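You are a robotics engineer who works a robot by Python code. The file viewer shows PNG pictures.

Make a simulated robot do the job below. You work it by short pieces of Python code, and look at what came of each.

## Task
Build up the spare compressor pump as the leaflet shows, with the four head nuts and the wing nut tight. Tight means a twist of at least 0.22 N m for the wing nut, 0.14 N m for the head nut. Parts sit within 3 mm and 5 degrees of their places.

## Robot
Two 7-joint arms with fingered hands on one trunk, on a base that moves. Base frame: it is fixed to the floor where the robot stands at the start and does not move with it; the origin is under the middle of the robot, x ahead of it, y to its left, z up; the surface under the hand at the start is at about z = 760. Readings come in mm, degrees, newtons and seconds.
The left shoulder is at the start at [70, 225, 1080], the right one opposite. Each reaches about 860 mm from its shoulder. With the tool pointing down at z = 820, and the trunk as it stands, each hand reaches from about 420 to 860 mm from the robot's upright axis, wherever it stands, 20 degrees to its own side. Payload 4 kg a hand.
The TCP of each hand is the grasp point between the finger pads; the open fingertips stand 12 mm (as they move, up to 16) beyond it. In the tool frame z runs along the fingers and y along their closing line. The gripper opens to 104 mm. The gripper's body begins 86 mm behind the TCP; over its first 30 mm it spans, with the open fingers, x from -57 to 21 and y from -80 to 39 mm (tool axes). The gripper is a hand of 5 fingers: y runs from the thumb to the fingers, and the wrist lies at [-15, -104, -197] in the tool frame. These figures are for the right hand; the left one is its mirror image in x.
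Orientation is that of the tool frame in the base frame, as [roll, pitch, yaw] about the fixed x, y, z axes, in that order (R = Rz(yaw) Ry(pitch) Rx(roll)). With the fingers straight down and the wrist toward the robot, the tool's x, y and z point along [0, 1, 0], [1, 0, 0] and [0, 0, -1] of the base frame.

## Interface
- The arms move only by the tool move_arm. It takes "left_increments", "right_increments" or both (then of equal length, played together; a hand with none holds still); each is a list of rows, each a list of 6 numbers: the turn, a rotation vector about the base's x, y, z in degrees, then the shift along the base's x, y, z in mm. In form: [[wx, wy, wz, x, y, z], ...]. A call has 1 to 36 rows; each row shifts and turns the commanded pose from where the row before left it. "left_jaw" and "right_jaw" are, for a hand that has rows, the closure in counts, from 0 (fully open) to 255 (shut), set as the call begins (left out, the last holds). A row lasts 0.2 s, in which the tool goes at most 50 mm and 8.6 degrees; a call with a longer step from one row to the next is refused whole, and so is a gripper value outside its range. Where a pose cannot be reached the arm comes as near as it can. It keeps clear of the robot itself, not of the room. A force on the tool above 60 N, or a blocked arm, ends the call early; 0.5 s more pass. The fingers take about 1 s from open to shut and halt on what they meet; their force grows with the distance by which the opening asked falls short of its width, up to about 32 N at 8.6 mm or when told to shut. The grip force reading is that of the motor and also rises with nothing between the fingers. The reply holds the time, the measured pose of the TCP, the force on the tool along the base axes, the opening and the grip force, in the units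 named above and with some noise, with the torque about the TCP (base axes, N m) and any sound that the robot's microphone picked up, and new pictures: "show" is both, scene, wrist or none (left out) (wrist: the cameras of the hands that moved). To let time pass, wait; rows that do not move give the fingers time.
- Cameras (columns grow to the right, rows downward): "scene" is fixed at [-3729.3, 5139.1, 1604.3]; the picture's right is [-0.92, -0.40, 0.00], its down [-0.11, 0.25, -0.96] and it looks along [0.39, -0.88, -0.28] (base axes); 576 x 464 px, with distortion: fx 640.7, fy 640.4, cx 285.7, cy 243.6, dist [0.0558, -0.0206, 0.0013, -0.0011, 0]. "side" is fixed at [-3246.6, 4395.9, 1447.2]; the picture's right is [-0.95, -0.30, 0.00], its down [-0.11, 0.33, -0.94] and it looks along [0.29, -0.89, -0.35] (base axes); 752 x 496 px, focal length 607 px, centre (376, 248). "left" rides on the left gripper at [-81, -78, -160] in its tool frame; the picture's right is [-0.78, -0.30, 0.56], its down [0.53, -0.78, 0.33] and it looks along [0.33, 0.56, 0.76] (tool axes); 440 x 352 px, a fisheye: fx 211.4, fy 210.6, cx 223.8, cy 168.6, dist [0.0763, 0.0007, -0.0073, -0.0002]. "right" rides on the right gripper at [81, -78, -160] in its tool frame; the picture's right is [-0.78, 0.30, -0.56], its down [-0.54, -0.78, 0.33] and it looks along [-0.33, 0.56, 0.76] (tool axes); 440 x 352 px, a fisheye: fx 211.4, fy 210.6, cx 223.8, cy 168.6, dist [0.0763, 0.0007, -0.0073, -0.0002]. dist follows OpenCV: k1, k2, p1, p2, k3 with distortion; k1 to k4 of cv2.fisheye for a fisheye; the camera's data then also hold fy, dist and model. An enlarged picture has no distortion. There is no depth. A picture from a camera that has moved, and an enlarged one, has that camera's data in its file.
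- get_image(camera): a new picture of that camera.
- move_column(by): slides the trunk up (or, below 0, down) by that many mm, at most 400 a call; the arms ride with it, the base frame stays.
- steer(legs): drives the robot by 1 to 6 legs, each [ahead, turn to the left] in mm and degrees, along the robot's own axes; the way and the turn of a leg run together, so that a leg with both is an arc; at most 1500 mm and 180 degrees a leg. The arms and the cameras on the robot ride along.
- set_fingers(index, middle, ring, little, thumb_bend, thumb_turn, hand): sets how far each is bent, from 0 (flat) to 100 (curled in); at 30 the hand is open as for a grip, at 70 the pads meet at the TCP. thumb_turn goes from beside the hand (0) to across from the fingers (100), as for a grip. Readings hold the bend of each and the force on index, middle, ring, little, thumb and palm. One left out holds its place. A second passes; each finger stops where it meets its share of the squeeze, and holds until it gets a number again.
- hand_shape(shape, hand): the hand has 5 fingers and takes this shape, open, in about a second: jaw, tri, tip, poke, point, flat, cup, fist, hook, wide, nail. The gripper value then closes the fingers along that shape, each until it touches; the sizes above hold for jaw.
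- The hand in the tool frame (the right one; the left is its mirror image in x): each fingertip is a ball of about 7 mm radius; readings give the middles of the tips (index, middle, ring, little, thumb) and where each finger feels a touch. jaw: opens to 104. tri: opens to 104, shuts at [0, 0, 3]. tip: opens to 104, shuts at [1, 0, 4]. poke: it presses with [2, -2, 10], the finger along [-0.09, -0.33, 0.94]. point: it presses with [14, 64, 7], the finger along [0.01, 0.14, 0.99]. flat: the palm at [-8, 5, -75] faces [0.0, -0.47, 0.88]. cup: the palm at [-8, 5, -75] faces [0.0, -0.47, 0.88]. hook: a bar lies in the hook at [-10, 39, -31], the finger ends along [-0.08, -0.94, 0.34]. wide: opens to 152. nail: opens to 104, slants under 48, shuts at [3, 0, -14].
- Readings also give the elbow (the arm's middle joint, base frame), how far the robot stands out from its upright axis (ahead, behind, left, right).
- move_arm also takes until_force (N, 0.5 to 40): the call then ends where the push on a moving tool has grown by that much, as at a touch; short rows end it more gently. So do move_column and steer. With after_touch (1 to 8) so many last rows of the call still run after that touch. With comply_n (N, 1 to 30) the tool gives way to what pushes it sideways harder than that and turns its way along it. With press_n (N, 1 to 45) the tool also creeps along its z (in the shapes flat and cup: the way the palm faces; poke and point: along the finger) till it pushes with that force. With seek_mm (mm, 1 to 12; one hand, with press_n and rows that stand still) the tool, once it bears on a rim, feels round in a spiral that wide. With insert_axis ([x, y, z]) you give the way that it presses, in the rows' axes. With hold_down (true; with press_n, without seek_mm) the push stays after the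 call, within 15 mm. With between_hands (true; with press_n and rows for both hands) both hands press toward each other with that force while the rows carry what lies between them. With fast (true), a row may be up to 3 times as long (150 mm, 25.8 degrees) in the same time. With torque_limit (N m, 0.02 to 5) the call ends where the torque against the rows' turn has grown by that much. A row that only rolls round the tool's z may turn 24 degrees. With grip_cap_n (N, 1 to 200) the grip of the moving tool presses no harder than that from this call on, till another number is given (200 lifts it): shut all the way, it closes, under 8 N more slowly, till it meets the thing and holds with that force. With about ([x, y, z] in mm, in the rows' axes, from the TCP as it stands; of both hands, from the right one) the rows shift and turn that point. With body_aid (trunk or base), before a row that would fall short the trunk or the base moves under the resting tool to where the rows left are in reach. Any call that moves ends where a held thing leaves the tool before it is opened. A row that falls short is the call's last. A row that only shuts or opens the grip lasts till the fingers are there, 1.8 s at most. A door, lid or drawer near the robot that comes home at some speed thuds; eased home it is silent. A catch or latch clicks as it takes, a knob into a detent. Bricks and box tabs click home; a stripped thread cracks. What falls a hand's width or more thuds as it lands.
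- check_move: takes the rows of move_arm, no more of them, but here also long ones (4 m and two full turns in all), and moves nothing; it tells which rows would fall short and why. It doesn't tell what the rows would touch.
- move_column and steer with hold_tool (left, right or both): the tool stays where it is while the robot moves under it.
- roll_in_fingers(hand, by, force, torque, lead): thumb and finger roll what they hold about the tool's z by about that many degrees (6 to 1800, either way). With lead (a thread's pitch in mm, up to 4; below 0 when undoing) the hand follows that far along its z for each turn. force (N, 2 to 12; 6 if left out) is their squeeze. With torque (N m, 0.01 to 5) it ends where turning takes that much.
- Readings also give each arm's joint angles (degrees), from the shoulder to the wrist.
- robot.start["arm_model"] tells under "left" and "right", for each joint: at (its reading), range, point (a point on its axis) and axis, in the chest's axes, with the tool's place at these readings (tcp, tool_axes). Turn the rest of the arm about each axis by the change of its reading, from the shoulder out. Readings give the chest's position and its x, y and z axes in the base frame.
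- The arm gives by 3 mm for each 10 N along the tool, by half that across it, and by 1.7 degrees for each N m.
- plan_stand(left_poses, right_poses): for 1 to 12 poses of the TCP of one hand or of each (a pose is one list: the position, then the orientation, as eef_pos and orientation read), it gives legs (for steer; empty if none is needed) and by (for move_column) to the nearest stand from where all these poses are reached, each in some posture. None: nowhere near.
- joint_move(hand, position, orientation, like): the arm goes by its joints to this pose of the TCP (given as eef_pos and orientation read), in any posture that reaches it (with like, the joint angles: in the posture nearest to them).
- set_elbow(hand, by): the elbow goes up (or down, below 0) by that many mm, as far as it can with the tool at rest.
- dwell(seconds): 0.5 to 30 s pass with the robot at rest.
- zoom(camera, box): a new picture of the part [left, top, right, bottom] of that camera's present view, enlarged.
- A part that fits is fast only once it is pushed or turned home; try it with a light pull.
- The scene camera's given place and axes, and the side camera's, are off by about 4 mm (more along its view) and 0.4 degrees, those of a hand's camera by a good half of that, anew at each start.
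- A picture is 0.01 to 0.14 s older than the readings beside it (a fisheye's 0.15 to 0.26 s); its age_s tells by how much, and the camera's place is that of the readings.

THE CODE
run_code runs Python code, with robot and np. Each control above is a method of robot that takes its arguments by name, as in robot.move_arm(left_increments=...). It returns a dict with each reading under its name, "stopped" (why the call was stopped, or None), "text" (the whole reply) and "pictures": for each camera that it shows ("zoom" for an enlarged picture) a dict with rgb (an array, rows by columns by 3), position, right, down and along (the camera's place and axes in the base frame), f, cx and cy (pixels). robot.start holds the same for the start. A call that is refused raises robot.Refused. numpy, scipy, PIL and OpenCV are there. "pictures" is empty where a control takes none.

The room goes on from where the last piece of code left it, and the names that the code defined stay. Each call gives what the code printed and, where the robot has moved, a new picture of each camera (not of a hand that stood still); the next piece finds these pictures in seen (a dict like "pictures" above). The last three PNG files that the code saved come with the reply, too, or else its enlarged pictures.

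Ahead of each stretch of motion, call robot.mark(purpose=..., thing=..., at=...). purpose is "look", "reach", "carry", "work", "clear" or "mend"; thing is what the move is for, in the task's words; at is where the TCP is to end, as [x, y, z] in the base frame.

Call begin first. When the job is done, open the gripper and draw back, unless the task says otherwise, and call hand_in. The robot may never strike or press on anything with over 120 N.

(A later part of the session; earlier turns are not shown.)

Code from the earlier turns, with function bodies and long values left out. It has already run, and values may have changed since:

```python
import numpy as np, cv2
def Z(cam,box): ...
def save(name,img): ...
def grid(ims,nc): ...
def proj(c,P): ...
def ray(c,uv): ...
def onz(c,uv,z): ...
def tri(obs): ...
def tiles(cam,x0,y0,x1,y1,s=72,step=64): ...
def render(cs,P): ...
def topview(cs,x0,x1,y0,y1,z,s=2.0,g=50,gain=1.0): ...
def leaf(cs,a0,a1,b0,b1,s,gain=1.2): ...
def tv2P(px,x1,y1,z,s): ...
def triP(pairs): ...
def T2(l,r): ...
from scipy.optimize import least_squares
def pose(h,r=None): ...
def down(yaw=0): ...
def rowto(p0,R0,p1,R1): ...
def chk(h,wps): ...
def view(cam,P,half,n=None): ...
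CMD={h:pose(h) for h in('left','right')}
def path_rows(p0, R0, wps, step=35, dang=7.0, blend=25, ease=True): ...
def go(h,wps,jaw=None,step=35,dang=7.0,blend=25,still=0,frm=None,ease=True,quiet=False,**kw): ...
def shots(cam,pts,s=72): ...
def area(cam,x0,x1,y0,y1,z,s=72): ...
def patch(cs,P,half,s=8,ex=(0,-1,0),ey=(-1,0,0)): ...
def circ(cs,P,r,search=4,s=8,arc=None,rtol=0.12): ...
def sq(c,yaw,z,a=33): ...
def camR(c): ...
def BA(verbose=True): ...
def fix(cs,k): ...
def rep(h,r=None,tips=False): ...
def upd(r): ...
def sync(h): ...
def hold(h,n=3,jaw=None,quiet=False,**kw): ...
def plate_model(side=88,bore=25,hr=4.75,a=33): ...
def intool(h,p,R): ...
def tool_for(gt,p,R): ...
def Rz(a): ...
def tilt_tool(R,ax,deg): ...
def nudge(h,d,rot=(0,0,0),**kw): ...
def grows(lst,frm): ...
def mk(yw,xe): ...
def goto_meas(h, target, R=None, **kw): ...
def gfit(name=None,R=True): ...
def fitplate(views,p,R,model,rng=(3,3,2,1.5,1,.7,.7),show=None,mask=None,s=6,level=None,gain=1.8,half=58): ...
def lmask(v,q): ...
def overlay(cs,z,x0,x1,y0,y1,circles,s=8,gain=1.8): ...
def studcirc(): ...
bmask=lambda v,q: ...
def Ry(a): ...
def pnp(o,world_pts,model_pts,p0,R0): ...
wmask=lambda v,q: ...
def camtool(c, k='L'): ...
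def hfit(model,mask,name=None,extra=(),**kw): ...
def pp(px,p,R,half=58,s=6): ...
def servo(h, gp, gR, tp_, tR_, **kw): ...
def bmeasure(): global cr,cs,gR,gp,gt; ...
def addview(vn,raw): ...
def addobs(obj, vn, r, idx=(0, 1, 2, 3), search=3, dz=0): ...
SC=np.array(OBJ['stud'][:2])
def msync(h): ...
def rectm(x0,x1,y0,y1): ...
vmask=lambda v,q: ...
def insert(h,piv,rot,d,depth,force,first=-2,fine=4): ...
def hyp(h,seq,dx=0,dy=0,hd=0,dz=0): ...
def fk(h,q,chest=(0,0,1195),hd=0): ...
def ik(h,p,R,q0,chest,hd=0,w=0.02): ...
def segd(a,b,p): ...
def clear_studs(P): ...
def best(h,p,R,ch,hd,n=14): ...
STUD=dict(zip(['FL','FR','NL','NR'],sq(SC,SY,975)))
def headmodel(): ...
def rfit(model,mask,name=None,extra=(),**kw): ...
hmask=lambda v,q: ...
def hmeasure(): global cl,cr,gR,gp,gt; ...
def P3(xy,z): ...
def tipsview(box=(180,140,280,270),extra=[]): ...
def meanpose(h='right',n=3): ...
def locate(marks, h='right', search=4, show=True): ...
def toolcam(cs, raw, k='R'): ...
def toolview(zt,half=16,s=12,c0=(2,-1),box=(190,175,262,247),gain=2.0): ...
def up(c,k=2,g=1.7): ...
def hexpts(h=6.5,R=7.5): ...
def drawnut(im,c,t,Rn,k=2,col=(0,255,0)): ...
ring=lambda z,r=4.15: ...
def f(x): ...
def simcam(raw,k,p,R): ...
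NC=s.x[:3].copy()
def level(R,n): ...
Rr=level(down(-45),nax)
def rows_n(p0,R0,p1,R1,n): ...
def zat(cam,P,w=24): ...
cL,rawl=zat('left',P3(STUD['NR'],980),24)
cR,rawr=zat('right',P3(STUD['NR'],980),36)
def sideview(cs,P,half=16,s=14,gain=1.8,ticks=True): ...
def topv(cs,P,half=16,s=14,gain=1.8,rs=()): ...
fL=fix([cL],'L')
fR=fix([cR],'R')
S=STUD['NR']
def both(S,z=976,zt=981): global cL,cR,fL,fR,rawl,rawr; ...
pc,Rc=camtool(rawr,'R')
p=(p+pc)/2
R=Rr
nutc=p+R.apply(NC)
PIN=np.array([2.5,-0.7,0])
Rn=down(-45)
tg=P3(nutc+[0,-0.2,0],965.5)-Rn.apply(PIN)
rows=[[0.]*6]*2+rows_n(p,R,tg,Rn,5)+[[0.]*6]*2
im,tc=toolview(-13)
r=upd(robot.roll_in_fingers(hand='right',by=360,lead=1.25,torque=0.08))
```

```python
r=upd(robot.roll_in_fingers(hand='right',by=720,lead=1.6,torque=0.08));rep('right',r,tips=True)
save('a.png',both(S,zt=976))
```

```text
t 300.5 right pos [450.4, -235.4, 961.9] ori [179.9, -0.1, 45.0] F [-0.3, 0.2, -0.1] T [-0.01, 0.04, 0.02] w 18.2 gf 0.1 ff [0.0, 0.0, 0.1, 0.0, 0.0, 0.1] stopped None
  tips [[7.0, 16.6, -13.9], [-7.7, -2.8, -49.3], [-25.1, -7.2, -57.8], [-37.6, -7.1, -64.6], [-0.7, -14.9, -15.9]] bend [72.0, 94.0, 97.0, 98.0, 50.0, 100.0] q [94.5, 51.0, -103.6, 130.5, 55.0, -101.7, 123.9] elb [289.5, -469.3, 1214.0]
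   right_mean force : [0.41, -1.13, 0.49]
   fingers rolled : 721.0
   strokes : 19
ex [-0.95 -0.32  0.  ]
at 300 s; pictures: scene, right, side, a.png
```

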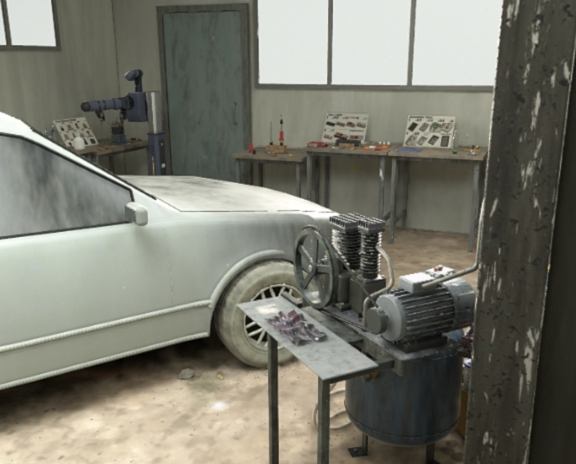

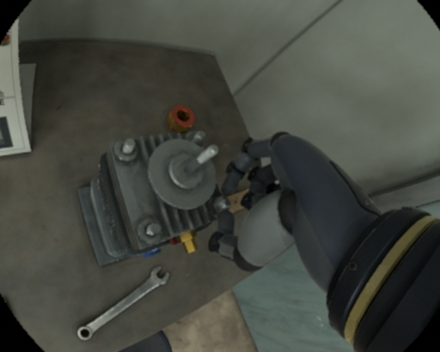

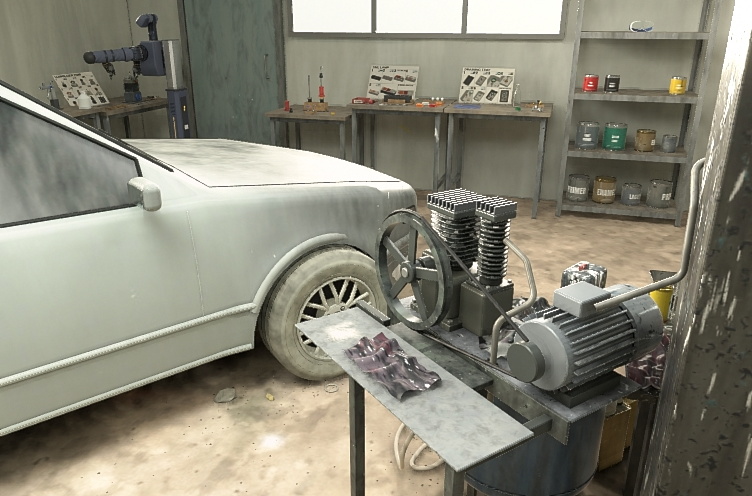

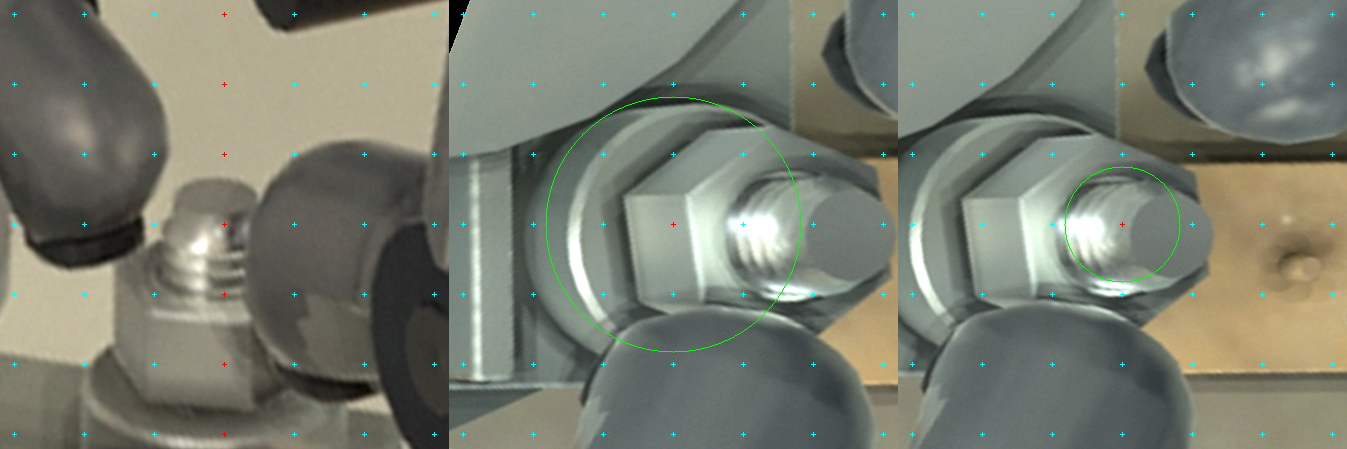

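```python
def turn_about(deg,dz,pin=PIN,d=(0,0),n=2,**kw):
    p,R=pose('right');c=p+R.apply(pin);D=Rz(deg);p1=c+D.apply(p-c)+[d[0],d[1],dz]
    r=upd(robot.move_arm(right_increments=rows_n(p,R,p1,D*R,n),**kw));sync('right');return r
r=turn_about(12,-2.5,d=(0.3,-0.3));rep('right',r)
r=upd(robot.roll_in_fingers(hand='right',by=540,lead=1.25,torque=0.2));rep('right',r,tips=True)
save('a.png',both(S,zt=972))
```

```text
t 301.3 right pos [450.9, -236.4, 960.8] ori [179.8, 0.0, 57.0] F [0.0, -0.3, -0.3] T [-0.05, 0.03, 0.05] w 20.4 gf 0.0 ff [0.0, 0.0, 0.0, 0.0, 0.1, 0.1] stopped None
   right joints allow a turn about the tool's z of : [60.0, -270.0]
t 365.5 right pos [453.1, -242.1, 966.0] ori [-180.0, -0.3, 75.5] F [0.0, 0.1, 0.1] T [-0.01, 0.01, 0.0] w 31.1 gf 0.1 ff [0.1, 0.1, 0.0, 0.1, 0.1, 0.0] stopped it turns too hard, or the strokes slip, at about 0.09 N m
  tips [[1.1, 22.4, -14.0], [-8.7, -3.2, -48.7], [-25.1, -7.2, -55.1], [-36.8, -8.0, -60.8], [2.6, -24.4, -16.1]] bend [70.0, 93.0, 95.0, 96.0, 50.0, 100.0] q [91.5, 64.4, -100.8, 134.7, 46.5, -81.2, 90.6] elb [230.3, -515.6, 1206.3]
   fingers rolled : 303.0
   strokes : 8
ex [-0.95 -0.33  0.  ]
at 366 s; pictures: scene, right, side, a.png
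```

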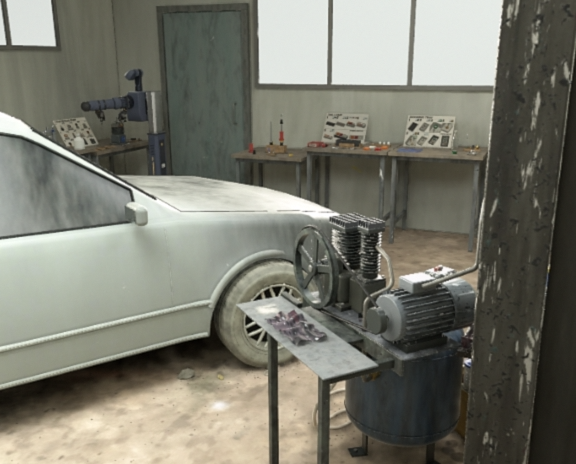

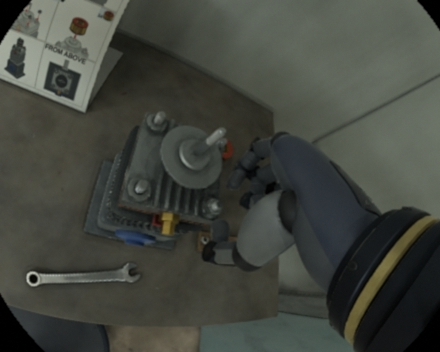

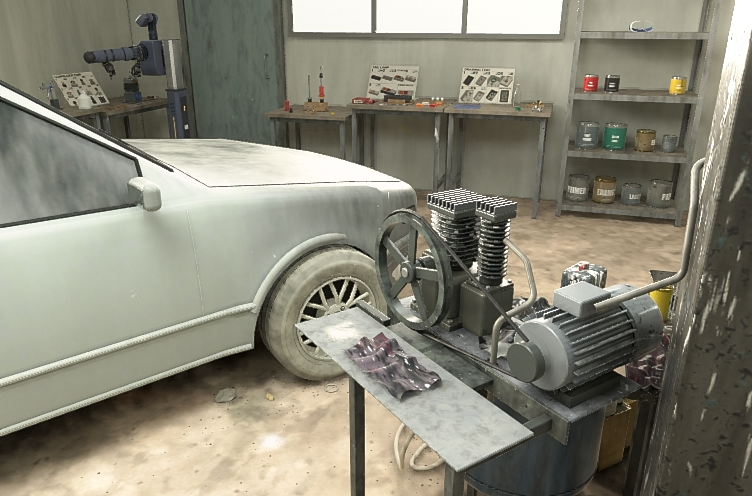

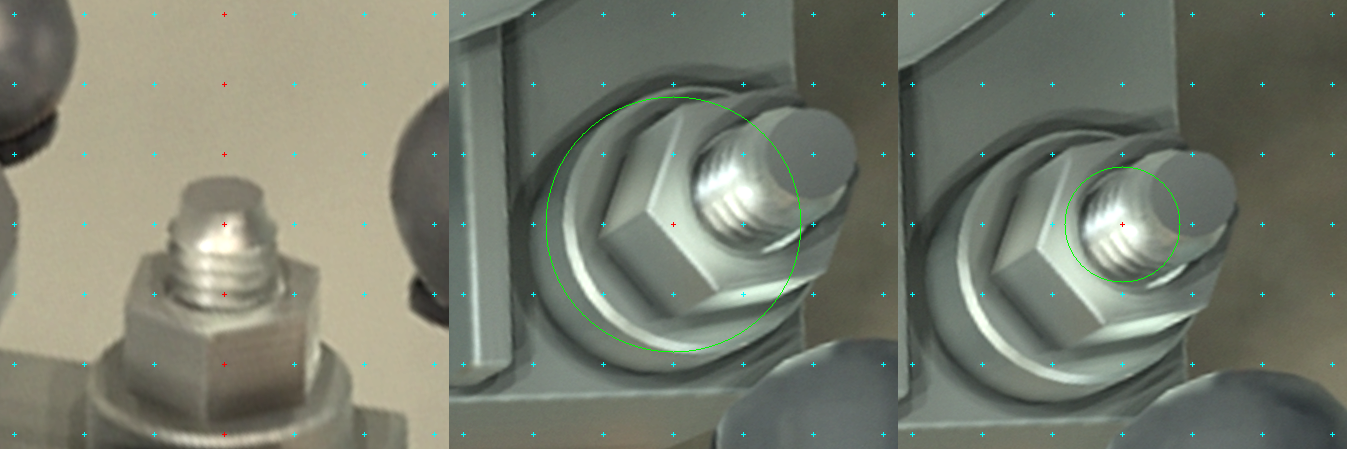

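```python
ZT=978.0
p,R=locate([(P3(STUD[k],ZT),2.9) for k in ('NR','NL','FL')],search=3)
print(p,R.as_euler('xyz',degrees=True),'stud in tool',R.inv().apply(P3(STUD['NR'],ZT)-p))
save('a.png',tipsview((165,130,295,260)))
```

```text
locate: rec [ 453.8 -243.1  965.3] corr [ 0.66  0.95 -0.28] res [0.61, 0.56, 0.72] r [np.float64(2.95), np.float64(2.99), np.float64(2.97)]
[ 454.46143454 -242.13745847  965.02177949] [-179.85328657   -0.35732518   75.38794436] stud in tool [  7.26005972  -3.38060376 -12.92458084]
at 366 s; pictures: loc.png, a.png
```

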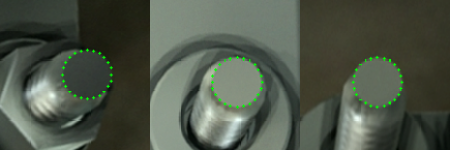

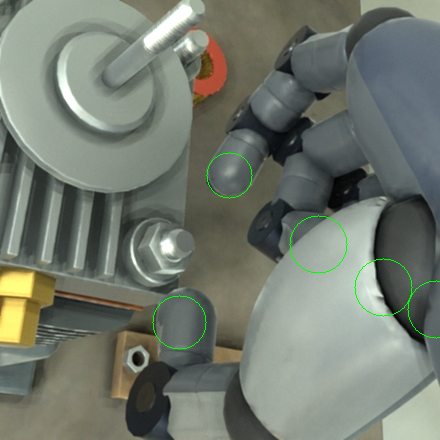

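```python
def studfit(keys=('NR','NL','FL','FR'),h='right',z=ZT,extra=[],search=3):
    k=h[0].upper();raw=robot.get_image(camera=h)['pictures'][h];p,R=camtool(raw,k);ob=[];ims=[]
    for P,rad in [(P3(STUD[n],z),2.95) for n in keys]+extra:
        P=np.array(P,float)
        cc=fix(area(h,P[0]-rad-6,P[0]+rad+6,P[1]-rad-6,P[1]+rad+6,P[2]),k)
        Q,rr,v=circ(cc,P,rad,search=search);ims.append(v);ob.append((P,Q,cc[0]['position'],rr))
    c=P3(SC,0)
    def f(x):
        return np.concatenate([np.cross(c+Rz(x[3]).apply(P-c)-o-x[:3],(Q-o)/np.linalg.norm(Q-o)) for P,Q,o,rr in ob]+[[x[2]*0.05,x[3]*0.05]])
    s=least_squares(f,np.zeros(4))
    print('studfit rec',p.round(1),'corr',s.x.round(2),'res',np.abs(s.fun).max().round(2),[(Q-P)[:2].round(1).tolist() for P,Q,o,rr in ob],[round(float(x[3]),2) for x in ob])
    save('loc.png',grid(ims,len(ims)))
    return p+s.x[:3],R,s.x[3]
p,R,dy_=studfit(('NR','NL','FL'))
print(p,R.inv().apply(P3(SC,0)+Rz(dy_).apply(P3(STUD['NR'],ZT)-P3(SC,0))-p))
```

```text
studfit rec [ 453.8 -243.1  965.3] corr [ 0.5   0.83 -0.23  0.9 ] res 0.05 [[0.1, -1.5], [-0.9, -1.5], [-0.8, -0.3]] [2.95, 2.99, 2.97]
[ 454.30307445 -242.25355327  965.06899353] [  7.05255373  -2.6144876  -12.8806216 ]
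at 366 s; pictures: loc.png
```

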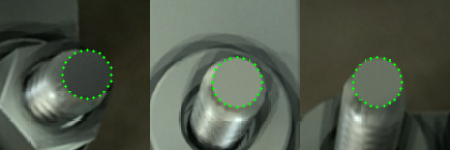

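```python
st=p+R.apply([7.05,-2.6,-12.9]);Rn=down(-46);PIN=np.array([2.8,-1.0,0])
tg=P3(st,p[2]-7.0)-Rn.apply(PIN)
robot.mark(purpose='mend',thing='first head nut',at=[float(x) for x in tg])
rows=rows_n(p,R,tg,Rn,6)+[[0.]*6]*2
r=upd(robot.move_arm(right_increments=rows,right_jaw=205));rep('right',r,tips=True);sync('right')
save('a.png',both(S,zt=972))
p,R,dy_=studfit(('NR','NL','FL'))
print(p,R.inv().apply(P3(SC,0)+Rz(dy_).apply(P3(STUD['NR'],ZT)-P3(SC,0))-p))
```

```text
t 367.2 right pos [452.4, -236.6, 958.4] ori [179.8, -0.2, 44.0] F [0.0, -0.5, 0.3] T [-0.01, 0.01, 0.0] w 20.0 gf 0.0 ff [0.0, 0.0, 0.0, 0.2, 0.0, 0.0] stopped None
  tips [[3.4, 17.8, -12.8], [-8.7, -3.2, -48.7], [-25.0, -6.8, -56.8], [-37.4, -8.1, -62.5], [1.8, -17.6, -14.5]] bend [72.0, 93.0, 95.0, 96.0, 50.0, 100.0] q [89.2, 51.2, -98.8, 129.8, 52.7, -104.4, 123.0] elb [290.8, -468.9, 1193.7]
   right_mean force : [0.08, -0.02, -0.2]
   right joints allow a turn about the tool's z of : [50.0, -280.0]
ex [-0.95 -0.32  0.  ]
studfit rec [ 450.7 -237.6  957.6] corr [ 2.13 -0.83 -1.63 -1.24] res 2.06 [[-1.9, -1.3], [-1.4, 3.2], [-1.9, -1.3]] [2.93, 3.02, 2.97]
[ 452.79823871 -238.37925389  956.00413318] [  3.01340635  -3.72768275 -21.99049472]
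at 367 s; pictures: scene, right, side, a.png, loc.png
```

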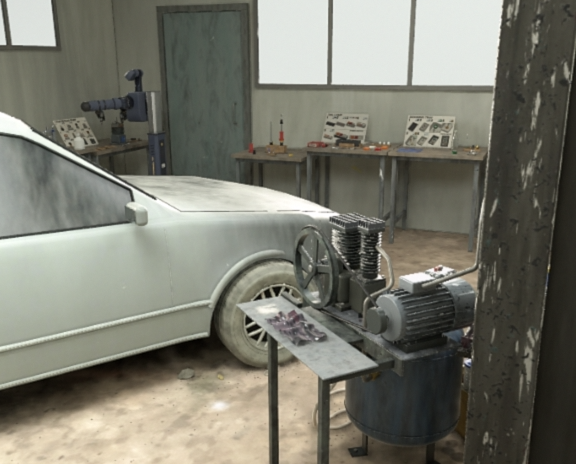

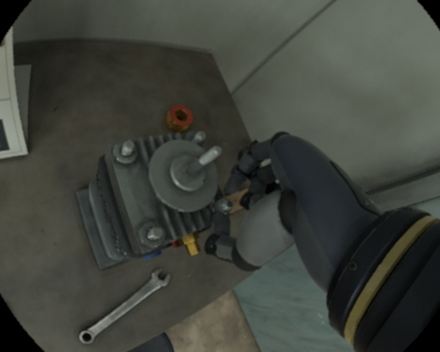

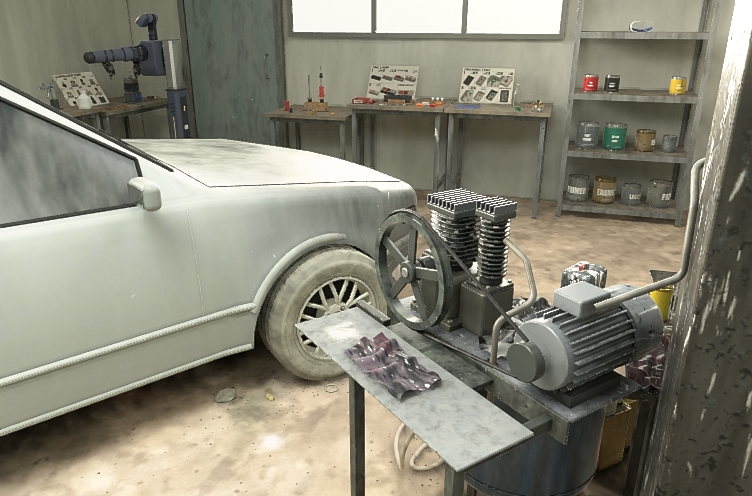

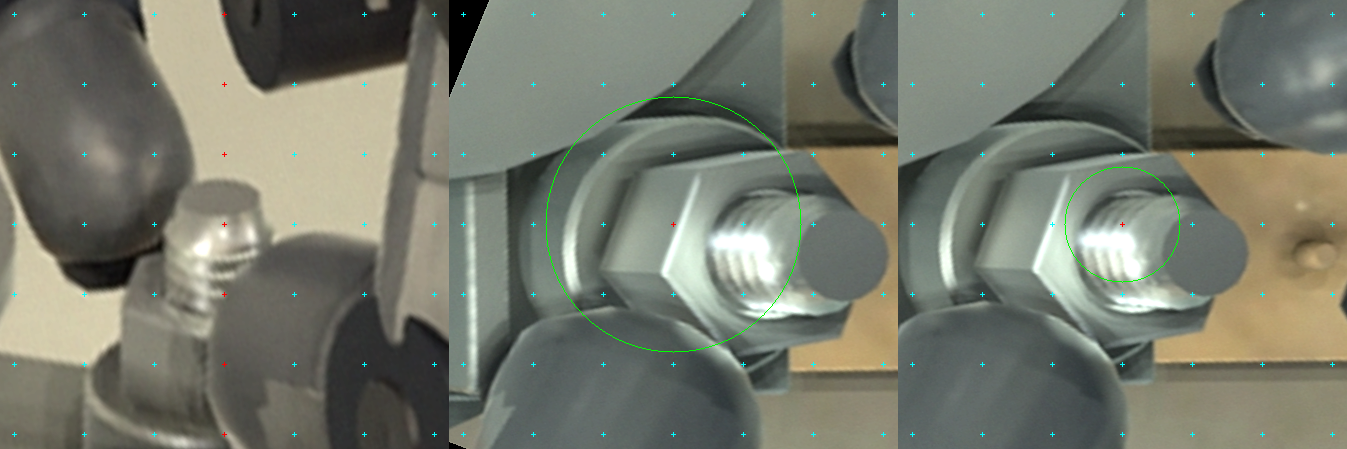

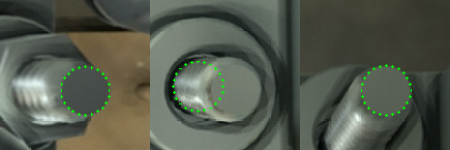

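```python
robot.mark(purpose='work',thing='first head nut',at=[452.4,-236.6,958.])
r=hold('right',4,jaw=255,grip_cap_n=200)
save('a.png',both(S,zt=972))
```

```text
t 368.9 right pos [451.1, -236.9, 959.7] ori [179.7, -0.2, 44.2] F [-0.9, 0.8, 3.3] T [-0.02, -0.02, 0.03] w 4.3 gf 32.6 ff [27.9, 0.0, 0.0, 0.0, 29.2, 0.1] stopped None
  tips [[3.5, 9.8, -12.0], [-7.1, -2.7, -55.0], [-24.5, -6.7, -62.9], [-35.8, -7.7, -67.9], [2.1, -13.1, -15.1]] bend [74.0, 98.0, 100.0, 100.0, 50.0, 100.0] q [89.3, 51.3, -98.7, 129.9, 52.8, -104.3, 122.8] elb [286.1, -468.5, 1197.0]
   right_mean force : [-0.36, -0.51, 1.2]
   right_touch : [[-1.1, 5.0, -6.3], None, None, None, [0.6, -7.7, -8.0]]
   right joints allow a turn about the tool's z of : [50.0, -280.0]
ex [-0.95 -0.33  0.  ]
at 369 s; pictures: scene, right, side, a.png
```

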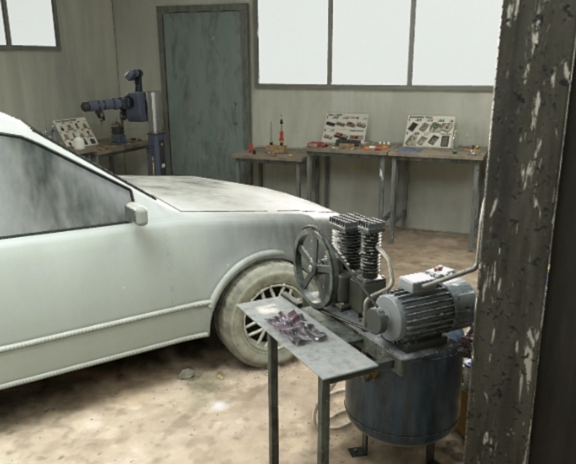

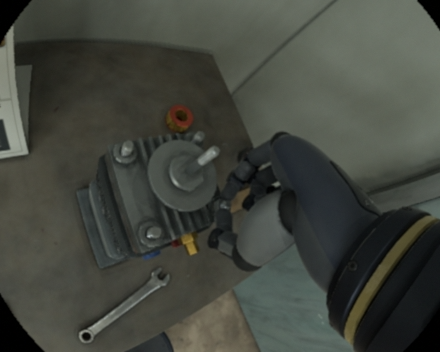

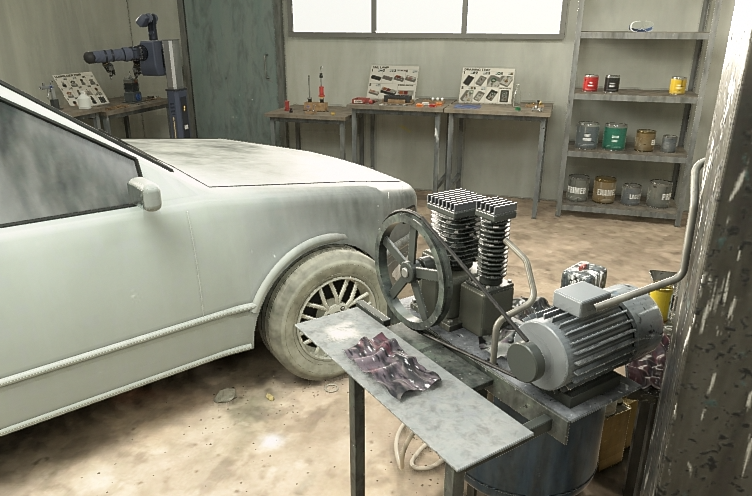

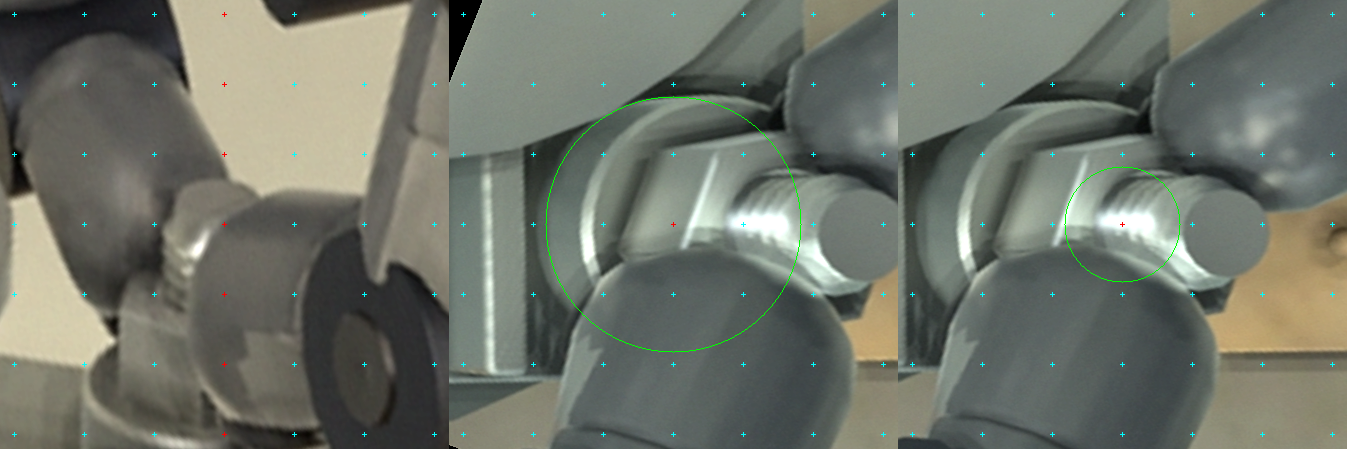

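```python
def twist(deg,lim,axis_t,step=3.0,**kw):
    p,R=pose('right');ab=R.apply([axis_t[0],axis_t[1],0]);n=int(np.ceil(abs(deg)/step))
    rows=[[0,0,-deg/n,0,0,0.]]*n
    r=upd(robot.move_arm(right_increments=[[float(x) for x in q] for q in rows],about=[float(x) for x in ab],torque_limit=lim,**kw));sync('right');rep('right',r,tips=True);return r
def torq(axis_t,n=4):
    T=[]
    for i in range(n):
        r=upd(robot.dwell(seconds=0.5));p,R=pose('right',r);a=R.apply([axis_t[0],axis_t[1],0])/1000
        F=np.array(r['right_mean force'] if 'right_mean force' in r else r['right_contact_force'])
        T.append(r['right_torque'][2]-np.cross(a,F)[2])
    print('torque about the stud',np.round(T,3),'mean',np.mean(T).round(3),'F',F,r['right_finger forces']);return np.mean(T)
r=twist(27,0.2,(1.7,-1.35))
save('a.png',both(S,zt=972))
```

```text
t 372.5 right pos [453.5, -236.4, 962.3] ori [179.7, -0.2, 17.1] F [2.4, 2.8, 8.9] T [0.03, 0.02, 0.17] w 2.2 gf 31.6 ff [0.1, 0.0, 0.0, 0.1, 0.4, 0.0] stopped None
  tips [[4.2, 8.7, -11.9], [-7.2, -1.9, -58.8], [-24.8, -3.9, -65.8], [-39.1, -4.6, -70.6], [-1.6, -13.6, -13.8]] bend [74.0, 100.0, 100.0, 100.0, 50.0, 100.0] q [99.6, 41.7, -108.8, 120.7, 71.6, -108.2, 150.2] elb [326.0, -428.5, 1236.6]
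   right_touch : [None, None, None, None, [0.0, -7.2, -14.1]]
   right joints allow a turn about the tool's z of : [20.0, -310.0]
ex [-0.95 -0.32  0.  ]
at 373 s; pictures: scene, right, side, a.png
```

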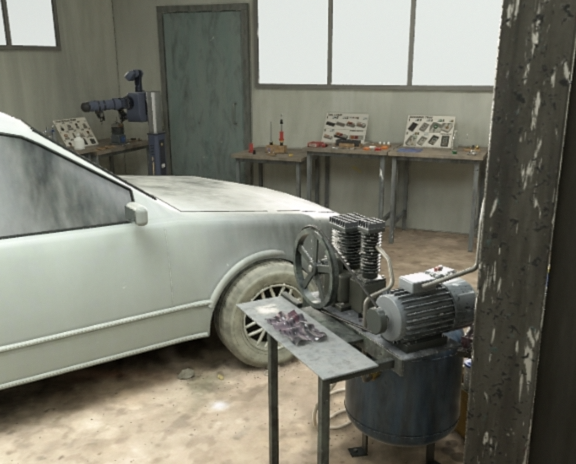

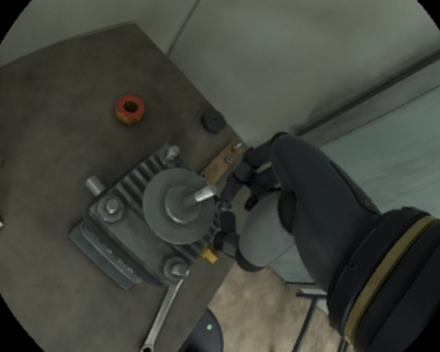

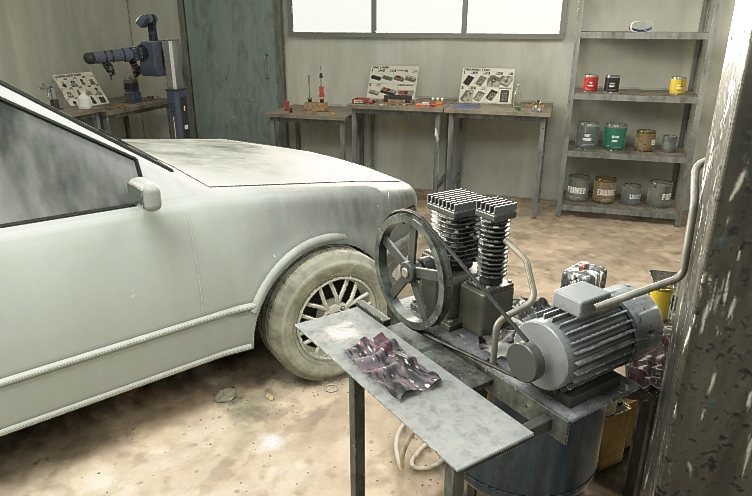

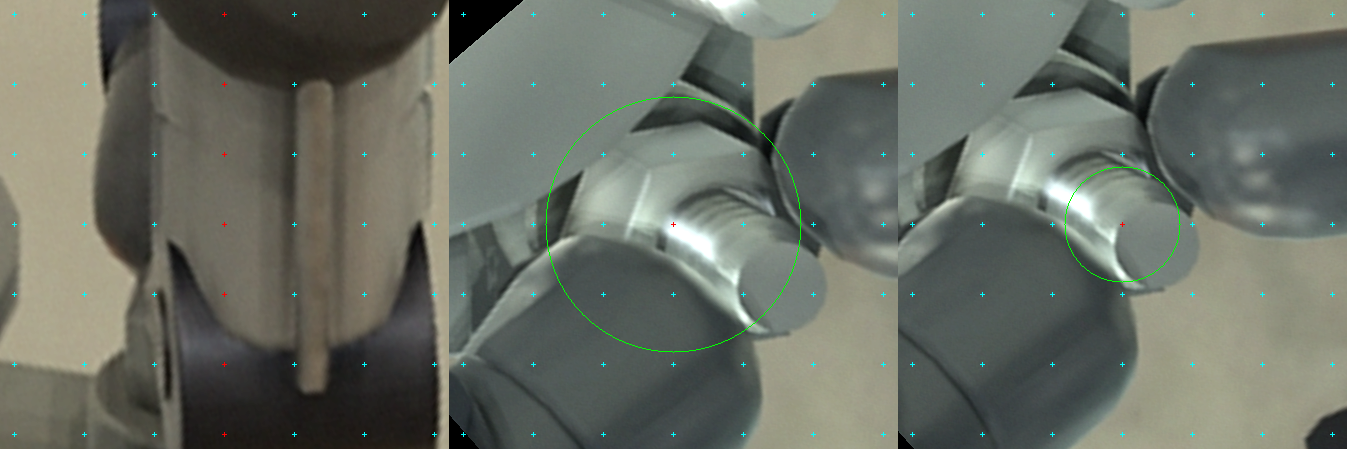

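```python
torq((1.7,-1.35),5)
rep('right',tips=True)
save('a.png',tipsview((195,170,255,230)))
```

```text
torque about the stud [0.172 0.221 0.17  0.201 0.132] mean 0.179 F [2.94 2.69 8.16] [0.1, 0.1, 0.1, 0.1, 0.4, 0.0]
t 375.1 right pos [453.5, -236.3, 962.3] ori [179.6, -0.3, 17.0] F [1.4, 3.0, 7.7] T [0.01, 0.04, 0.13] w 2.4 gf 32.1 ff [0.1, 0.1, 0.1, 0.1, 0.4, 0.0] stopped None
  tips [[4.2, 8.7, -11.9], [-7.2, -1.9, -58.8], [-24.8, -3.9, -65.8], [-39.1, -4.6, -70.6], [-1.6, -13.6, -13.8]] bend [74.0, 100.0, 100.0, 100.0, 50.0, 100.0] q [99.6, 41.7, -108.8, 120.7, 71.6, -108.3, 150.3] elb [326.0, -428.5, 1236.6]
   right_mean force : [2.94, 2.69, 8.16]
   right_touch : [None, None, None, None, [0.7, -5.3, -13.7]]
at 375 s; pictures: scene, side, a.png
```

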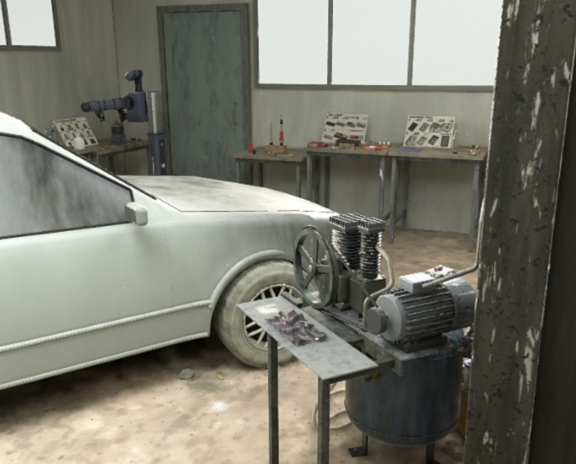

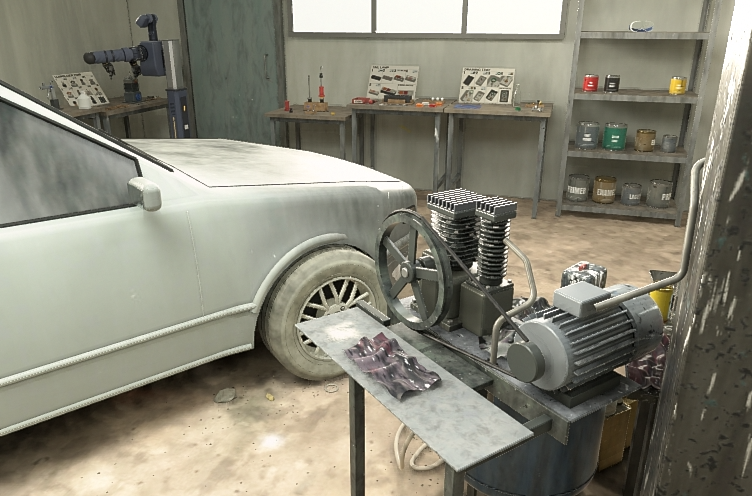

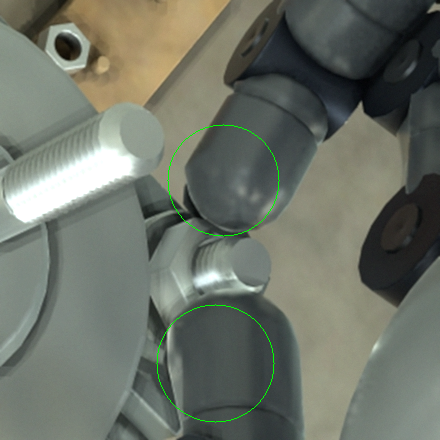

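```python
p,R=pose('right');ab=R.apply([1.5,-2,0])
r=upd(robot.move_arm(right_increments=[[0,0,-2.5,0,0,-0.7]]*2,about=[float(x) for x in ab],torque_limit=0.12));sync('right');rep('right',r,tips=True)
torq((1.7,-1.35),4)
c=Z('right',[205,185,241,221]);save('a.png',up(c))
```

```text
t 375.9 right pos [453.7, -236.1, 962.4] ori [180.0, -0.1, 11.9] F [4.6, 2.5, 9.6] T [0.01, 0.01, 0.15] w 2.1 gf 32.1 ff [0.1, 0.0, 0.0, 0.0, 0.3, 0.1] stopped None
  tips [[4.2, 8.7, -11.9], [-7.2, -1.9, -58.8], [-24.8, -3.9, -65.8], [-39.1, -4.6, -70.6], [-3.2, -12.9, -14.3]] bend [74.0, 100.0, 100.0, 100.0, 50.0, 100.0] q [102.2, 39.7, -112.4, 118.6, 75.9, -106.5, 155.0] elb [328.0, -423.7, 1249.0]
   right joints allow a turn about the tool's z of : [20.0, -310.0]
torque about the stud [0.163 0.183 0.154 0.124] mean 0.156 F [5.27 3.82 8.61] [0.1, 0.0, 0.1, 0.0, 0.2, 0.0]
at 378 s; pictures: scene, right, side, a.png
```

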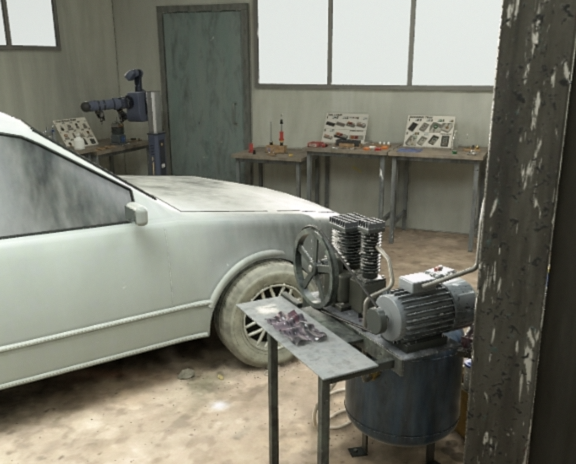

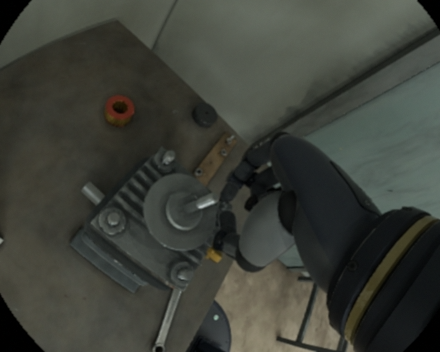

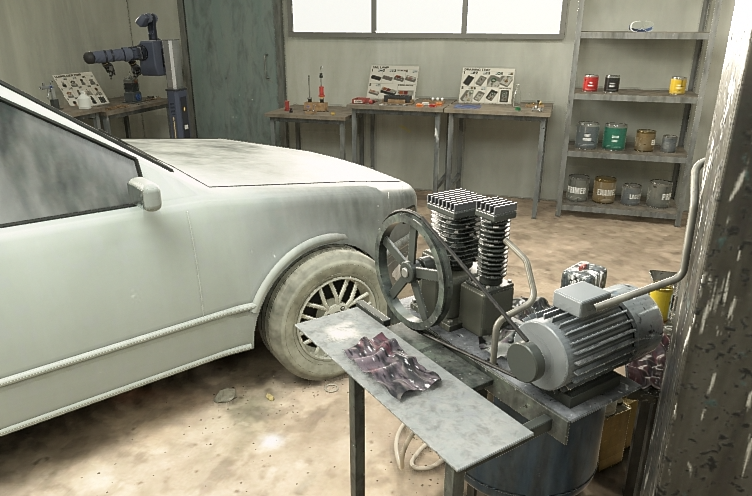

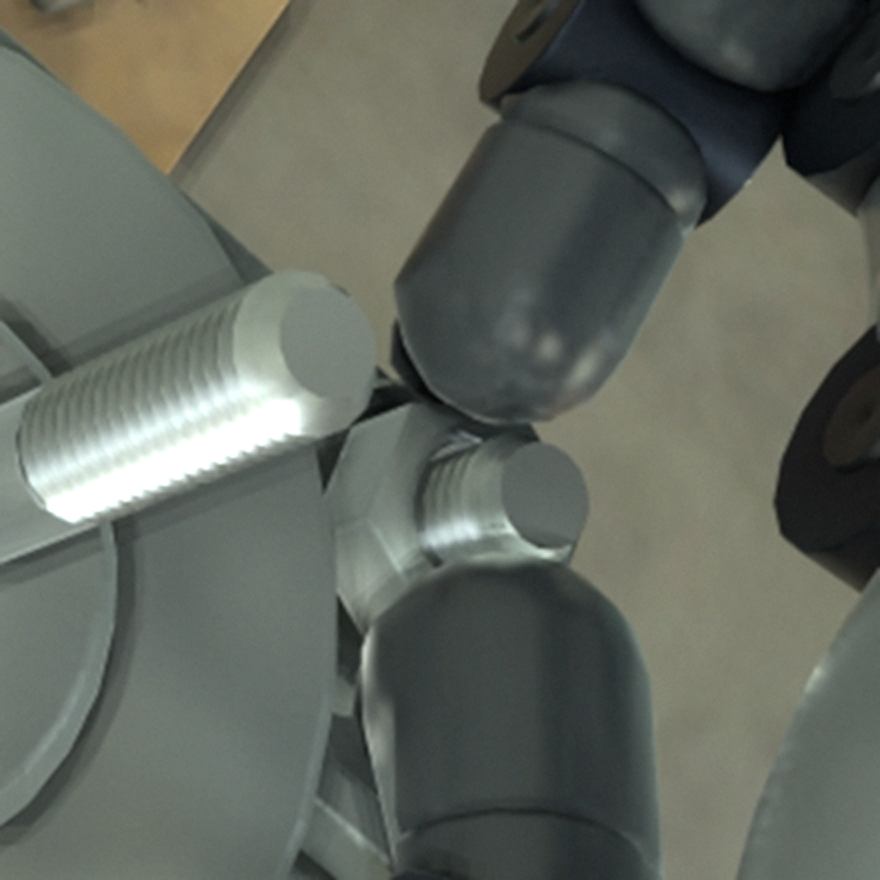

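```python
cf=fix([c],'R')[0]
V=[onz(cf,np.array(u)/2-0.25,971.) for u in [(412,405),(370,515),(530,424),(352,432),(330,490),(335,530)]]
print(np.round(V,1))
def ang(a,b): return np.degrees(np.arctan2(b[1]-a[1],b[0]-a[0]))
print(ang(V[0],V[1])%60,np.linalg.norm(V[0]-V[1]),ang(V[0],V[2])%60,np.linalg.norm(V[0]-V[2]))
im=topv([cf],P3(S,971),half=12,s=30,gain=2.2)
save('a.png',im)
```

```text
[[ 458.3 -238.4  971. ]
 [ 457.  -231.4  971. ]
 [ 451.5 -242.9  971. ]
 [ 460.5 -234.5  971. ]
 [ 459.7 -230.9  971. ]
 [ 458.3 -229.2  971. ]]
40.38570547881973 7.159253443164813 33.24365705602946 8.136446679859333
at 378 s; pictures: a.png
```

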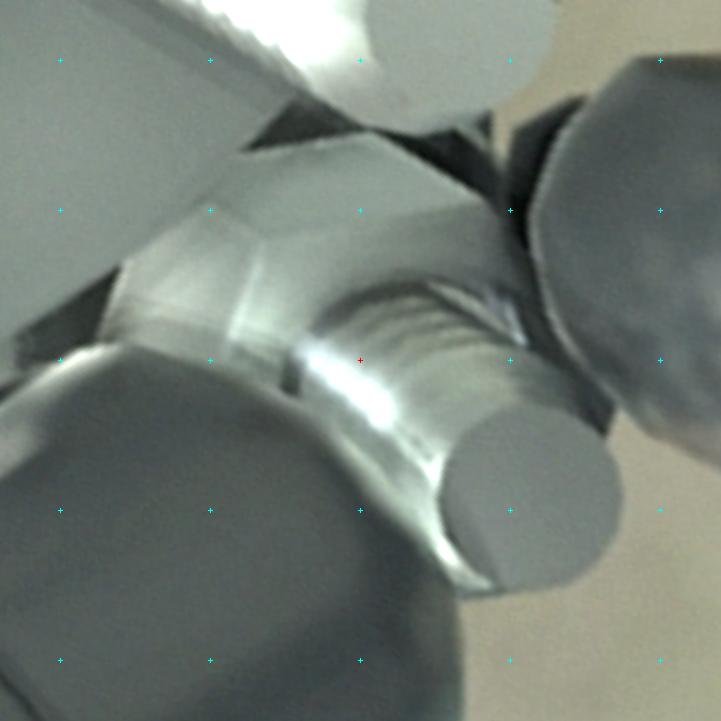

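```python
r=hold('right',4,jaw=255,grip_cap_n=21)
torq((1.7,-1.35),4)
rep('right',tips=True)
c=Z('right',[205,185,241,221]);cf=fix([c],'R')[0]
save('a.png',topv([cf],P3(S,971),half=12,s=30,gain=2.2))
```

```text
t 379.0 right pos [453.9, -236.6, 962.4] ori [-179.9, -0.2, 11.8] F [5.4, 1.9, 8.9] T [0.01, 0.02, 0.16] w 3.8 gf 21.4 ff [0.1, 0.0, 0.1, 0.0, 0.1, 0.0] stopped None
  tips [[3.2, 9.3, -12.3], [-7.2, -1.9, -58.8], [-24.8, -3.9, -65.8], [-39.1, -4.6, -70.6], [-1.0, -14.3, -14.4]] bend [74.0, 100.0, 100.0, 100.0, 50.0, 100.0] q [102.2, 39.8, -112.4, 118.6, 75.9, -106.5, 155.0] elb [328.0, -423.7, 1249.0]
   right_mean force : [4.78, 3.04, 8.93]
   right joints allow a turn about the tool's z of : [20.0, -310.0]
torque about the stud [ 0.014  0.007 -0.002 -0.043] mean -0.006 F [-2.75 -1.24 11.25] [21.4, 0.1, 0.1, 0.1, 21.4, 0.0]
t 381.3 right pos [450.2, -237.1, 963.8] ori [180.0, 0.0, 11.5] F [-3.1, -1.6, 11.8] T [0.03, -0.06, -0.04] w 3.4 gf 21.3 ff [21.4, 0.1, 0.1, 0.1, 21.4, 0.0] stopped None
  tips [[5.8, 6.0, -13.3], [-7.9, 0.0, -53.7], [-24.8, -5.5, -65.3], [-38.3, -4.7, -70.1], [3.0, -12.3, -15.7]] bend [76.0, 98.0, 100.0, 100.0, 50.0, 100.0] q [102.3, 39.9, -112.4, 118.8, 76.2, -106.8, 155.4] elb [328.8, -423.8, 1250.3]
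   right_mean force : [-2.75, -1.24, 11.25]
   right_touch : [[3.6, -0.9, -9.0], None, None, None, [2.4, -7.1, -10.1]]
at 381 s; pictures: scene, right, side, a.png
```

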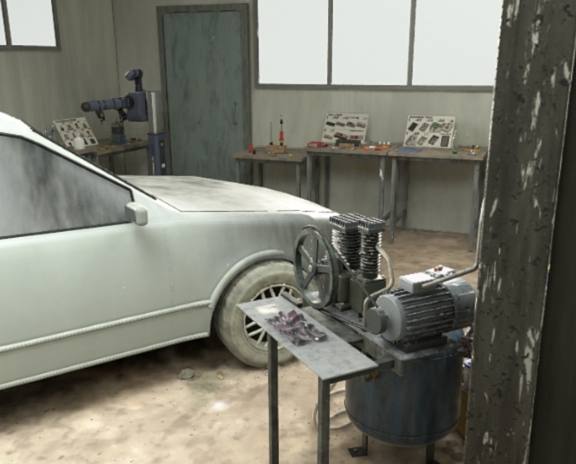

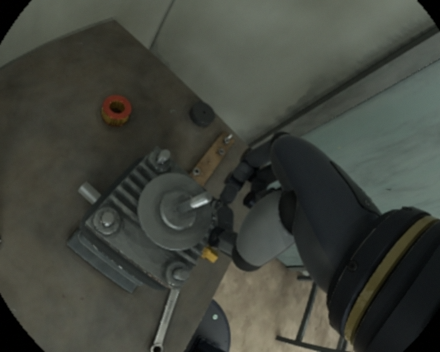

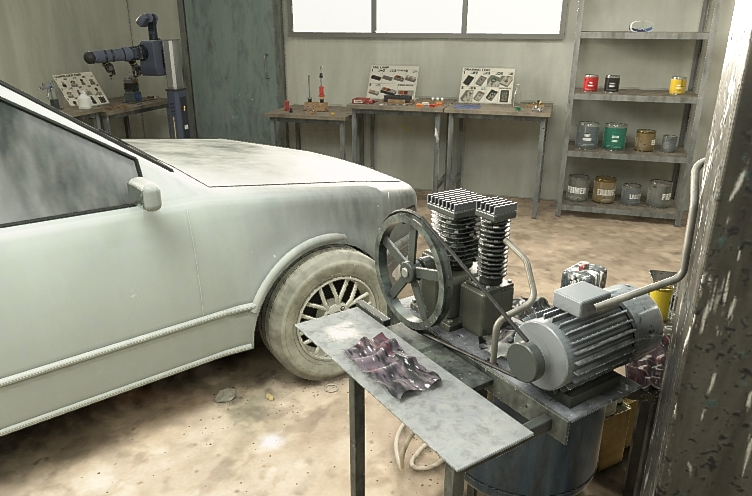

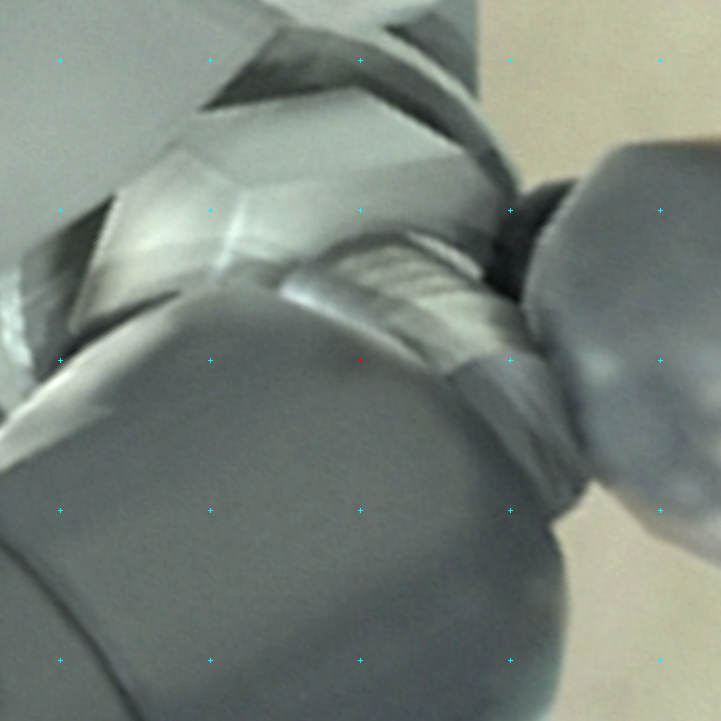

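```python
AX=np.array([452.6,-235.0])   # stud NR in the arm's readings
p,R=pose('right');Rn=down(-42);tg=P3(AX,984)-Rn.apply([1.5,-0.5,0])
robot.mark(purpose='mend',thing='first head nut',at=[float(tg[0]),float(tg[1]),975.])
rows=[[0.]*6]+rows_n(p+[0.5,0.2,-3.3],R,tg,Rn,6)
r=upd(robot.move_arm(right_increments=rows,right_jaw=200));rep('right',r)
r=upd(robot.hand_shape(shape='tip',hand='right'));rep('right',r,tips=True)
r=upd(robot.move_arm(right_increments=[[0,0,0,0,0,0.]]*3+[[0,0,0,0,0,-2.]]*3+[[0.]*6]*2,right_jaw=203));rep('right',r,tips=True);sync('right')
save('a.png',both(S,zt=971))
p,R,dy_=studfit(('NR','FL'))
print(p,R.inv().apply(P3(SC,0)+Rz(dy_).apply(P3(STUD['NR'],ZT)-P3(SC,0))-p))
```

```text
t 384.7 right pos [451.5, -237.0, 980.4] ori [179.8, 0.3, 48.1] F [0.1, 0.2, -0.8] T [-0.01, 0.01, -0.02] w 22.8 gf 0.1 ff [0.0, 0.0, 0.1, 0.0, 0.1, 0.0] stopped None
   right joints allow a turn about the tool's z of : [60.0, -270.0]
t 385.6 right pos [451.6, -236.9, 980.2] ori [179.9, 0.2, 48.0] F [0.6, 0.2, 0.0] T [-0.05, 0.04, -0.02] w 94.6 gf 0.0 ff [0.1, 0.0, 0.0, 0.0, 0.1, 0.1] stopped None
  tips [[0.1, 56.8, 1.6], [-8.4, -2.4, -46.7], [-24.5, -7.0, -54.9], [-37.0, -8.5, -62.3], [0.3, -58.0, 1.9]] bend [32.0, 93.0, 95.0, 96.0, 31.0, 97.0] q [110.4, 48.9, -118.2, 131.3, 60.8, -92.8, 124.9] elb [284.4, -463.7, 1273.4]
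t 388.7 right pos [451.0, -236.9, 975.4] ori [179.9, 0.2, 48.0] F [0.9, 0.4, -0.5] T [-0.01, 0.02, -0.01] w 19.5 gf 0.0 ff [0.0, 0.1, 0.0, 0.0, 0.0, 0.1] stopped None
  tips [[0.2, 18.3, 4.8], [-8.4, -2.4, -46.7], [-24.5, -7.0, -54.9], [-37.0, -8.5, -62.3], [0.0, -18.6, 2.6]] bend [61.0, 93.0, 95.0, 96.0, 62.0, 100.0] q [109.6, 48.8, -118.5, 131.3, 59.9, -92.7, 125.4] elb [286.7, -460.7, 1273.3]
   right_mean force : [-0.13, -0.12, 0.27]
   right joints allow a turn about the tool's z of : [60.0, -270.0]
ex [-0.95 -0.33  0.  ]
studfit rec [ 450.1 -237.4  975.3] corr [ 0.7   1.55 -0.92  0.01] res 0.05 [[-0.7, -2.2], [-0.3, -1.8]] [3.01, 2.98]
[ 450.82108099 -235.84146334  974.3552367 ] [ 2.57724811  0.6530203  -3.65458983]
at 389 s; pictures: scene, right, side, a.png, loc.png
```

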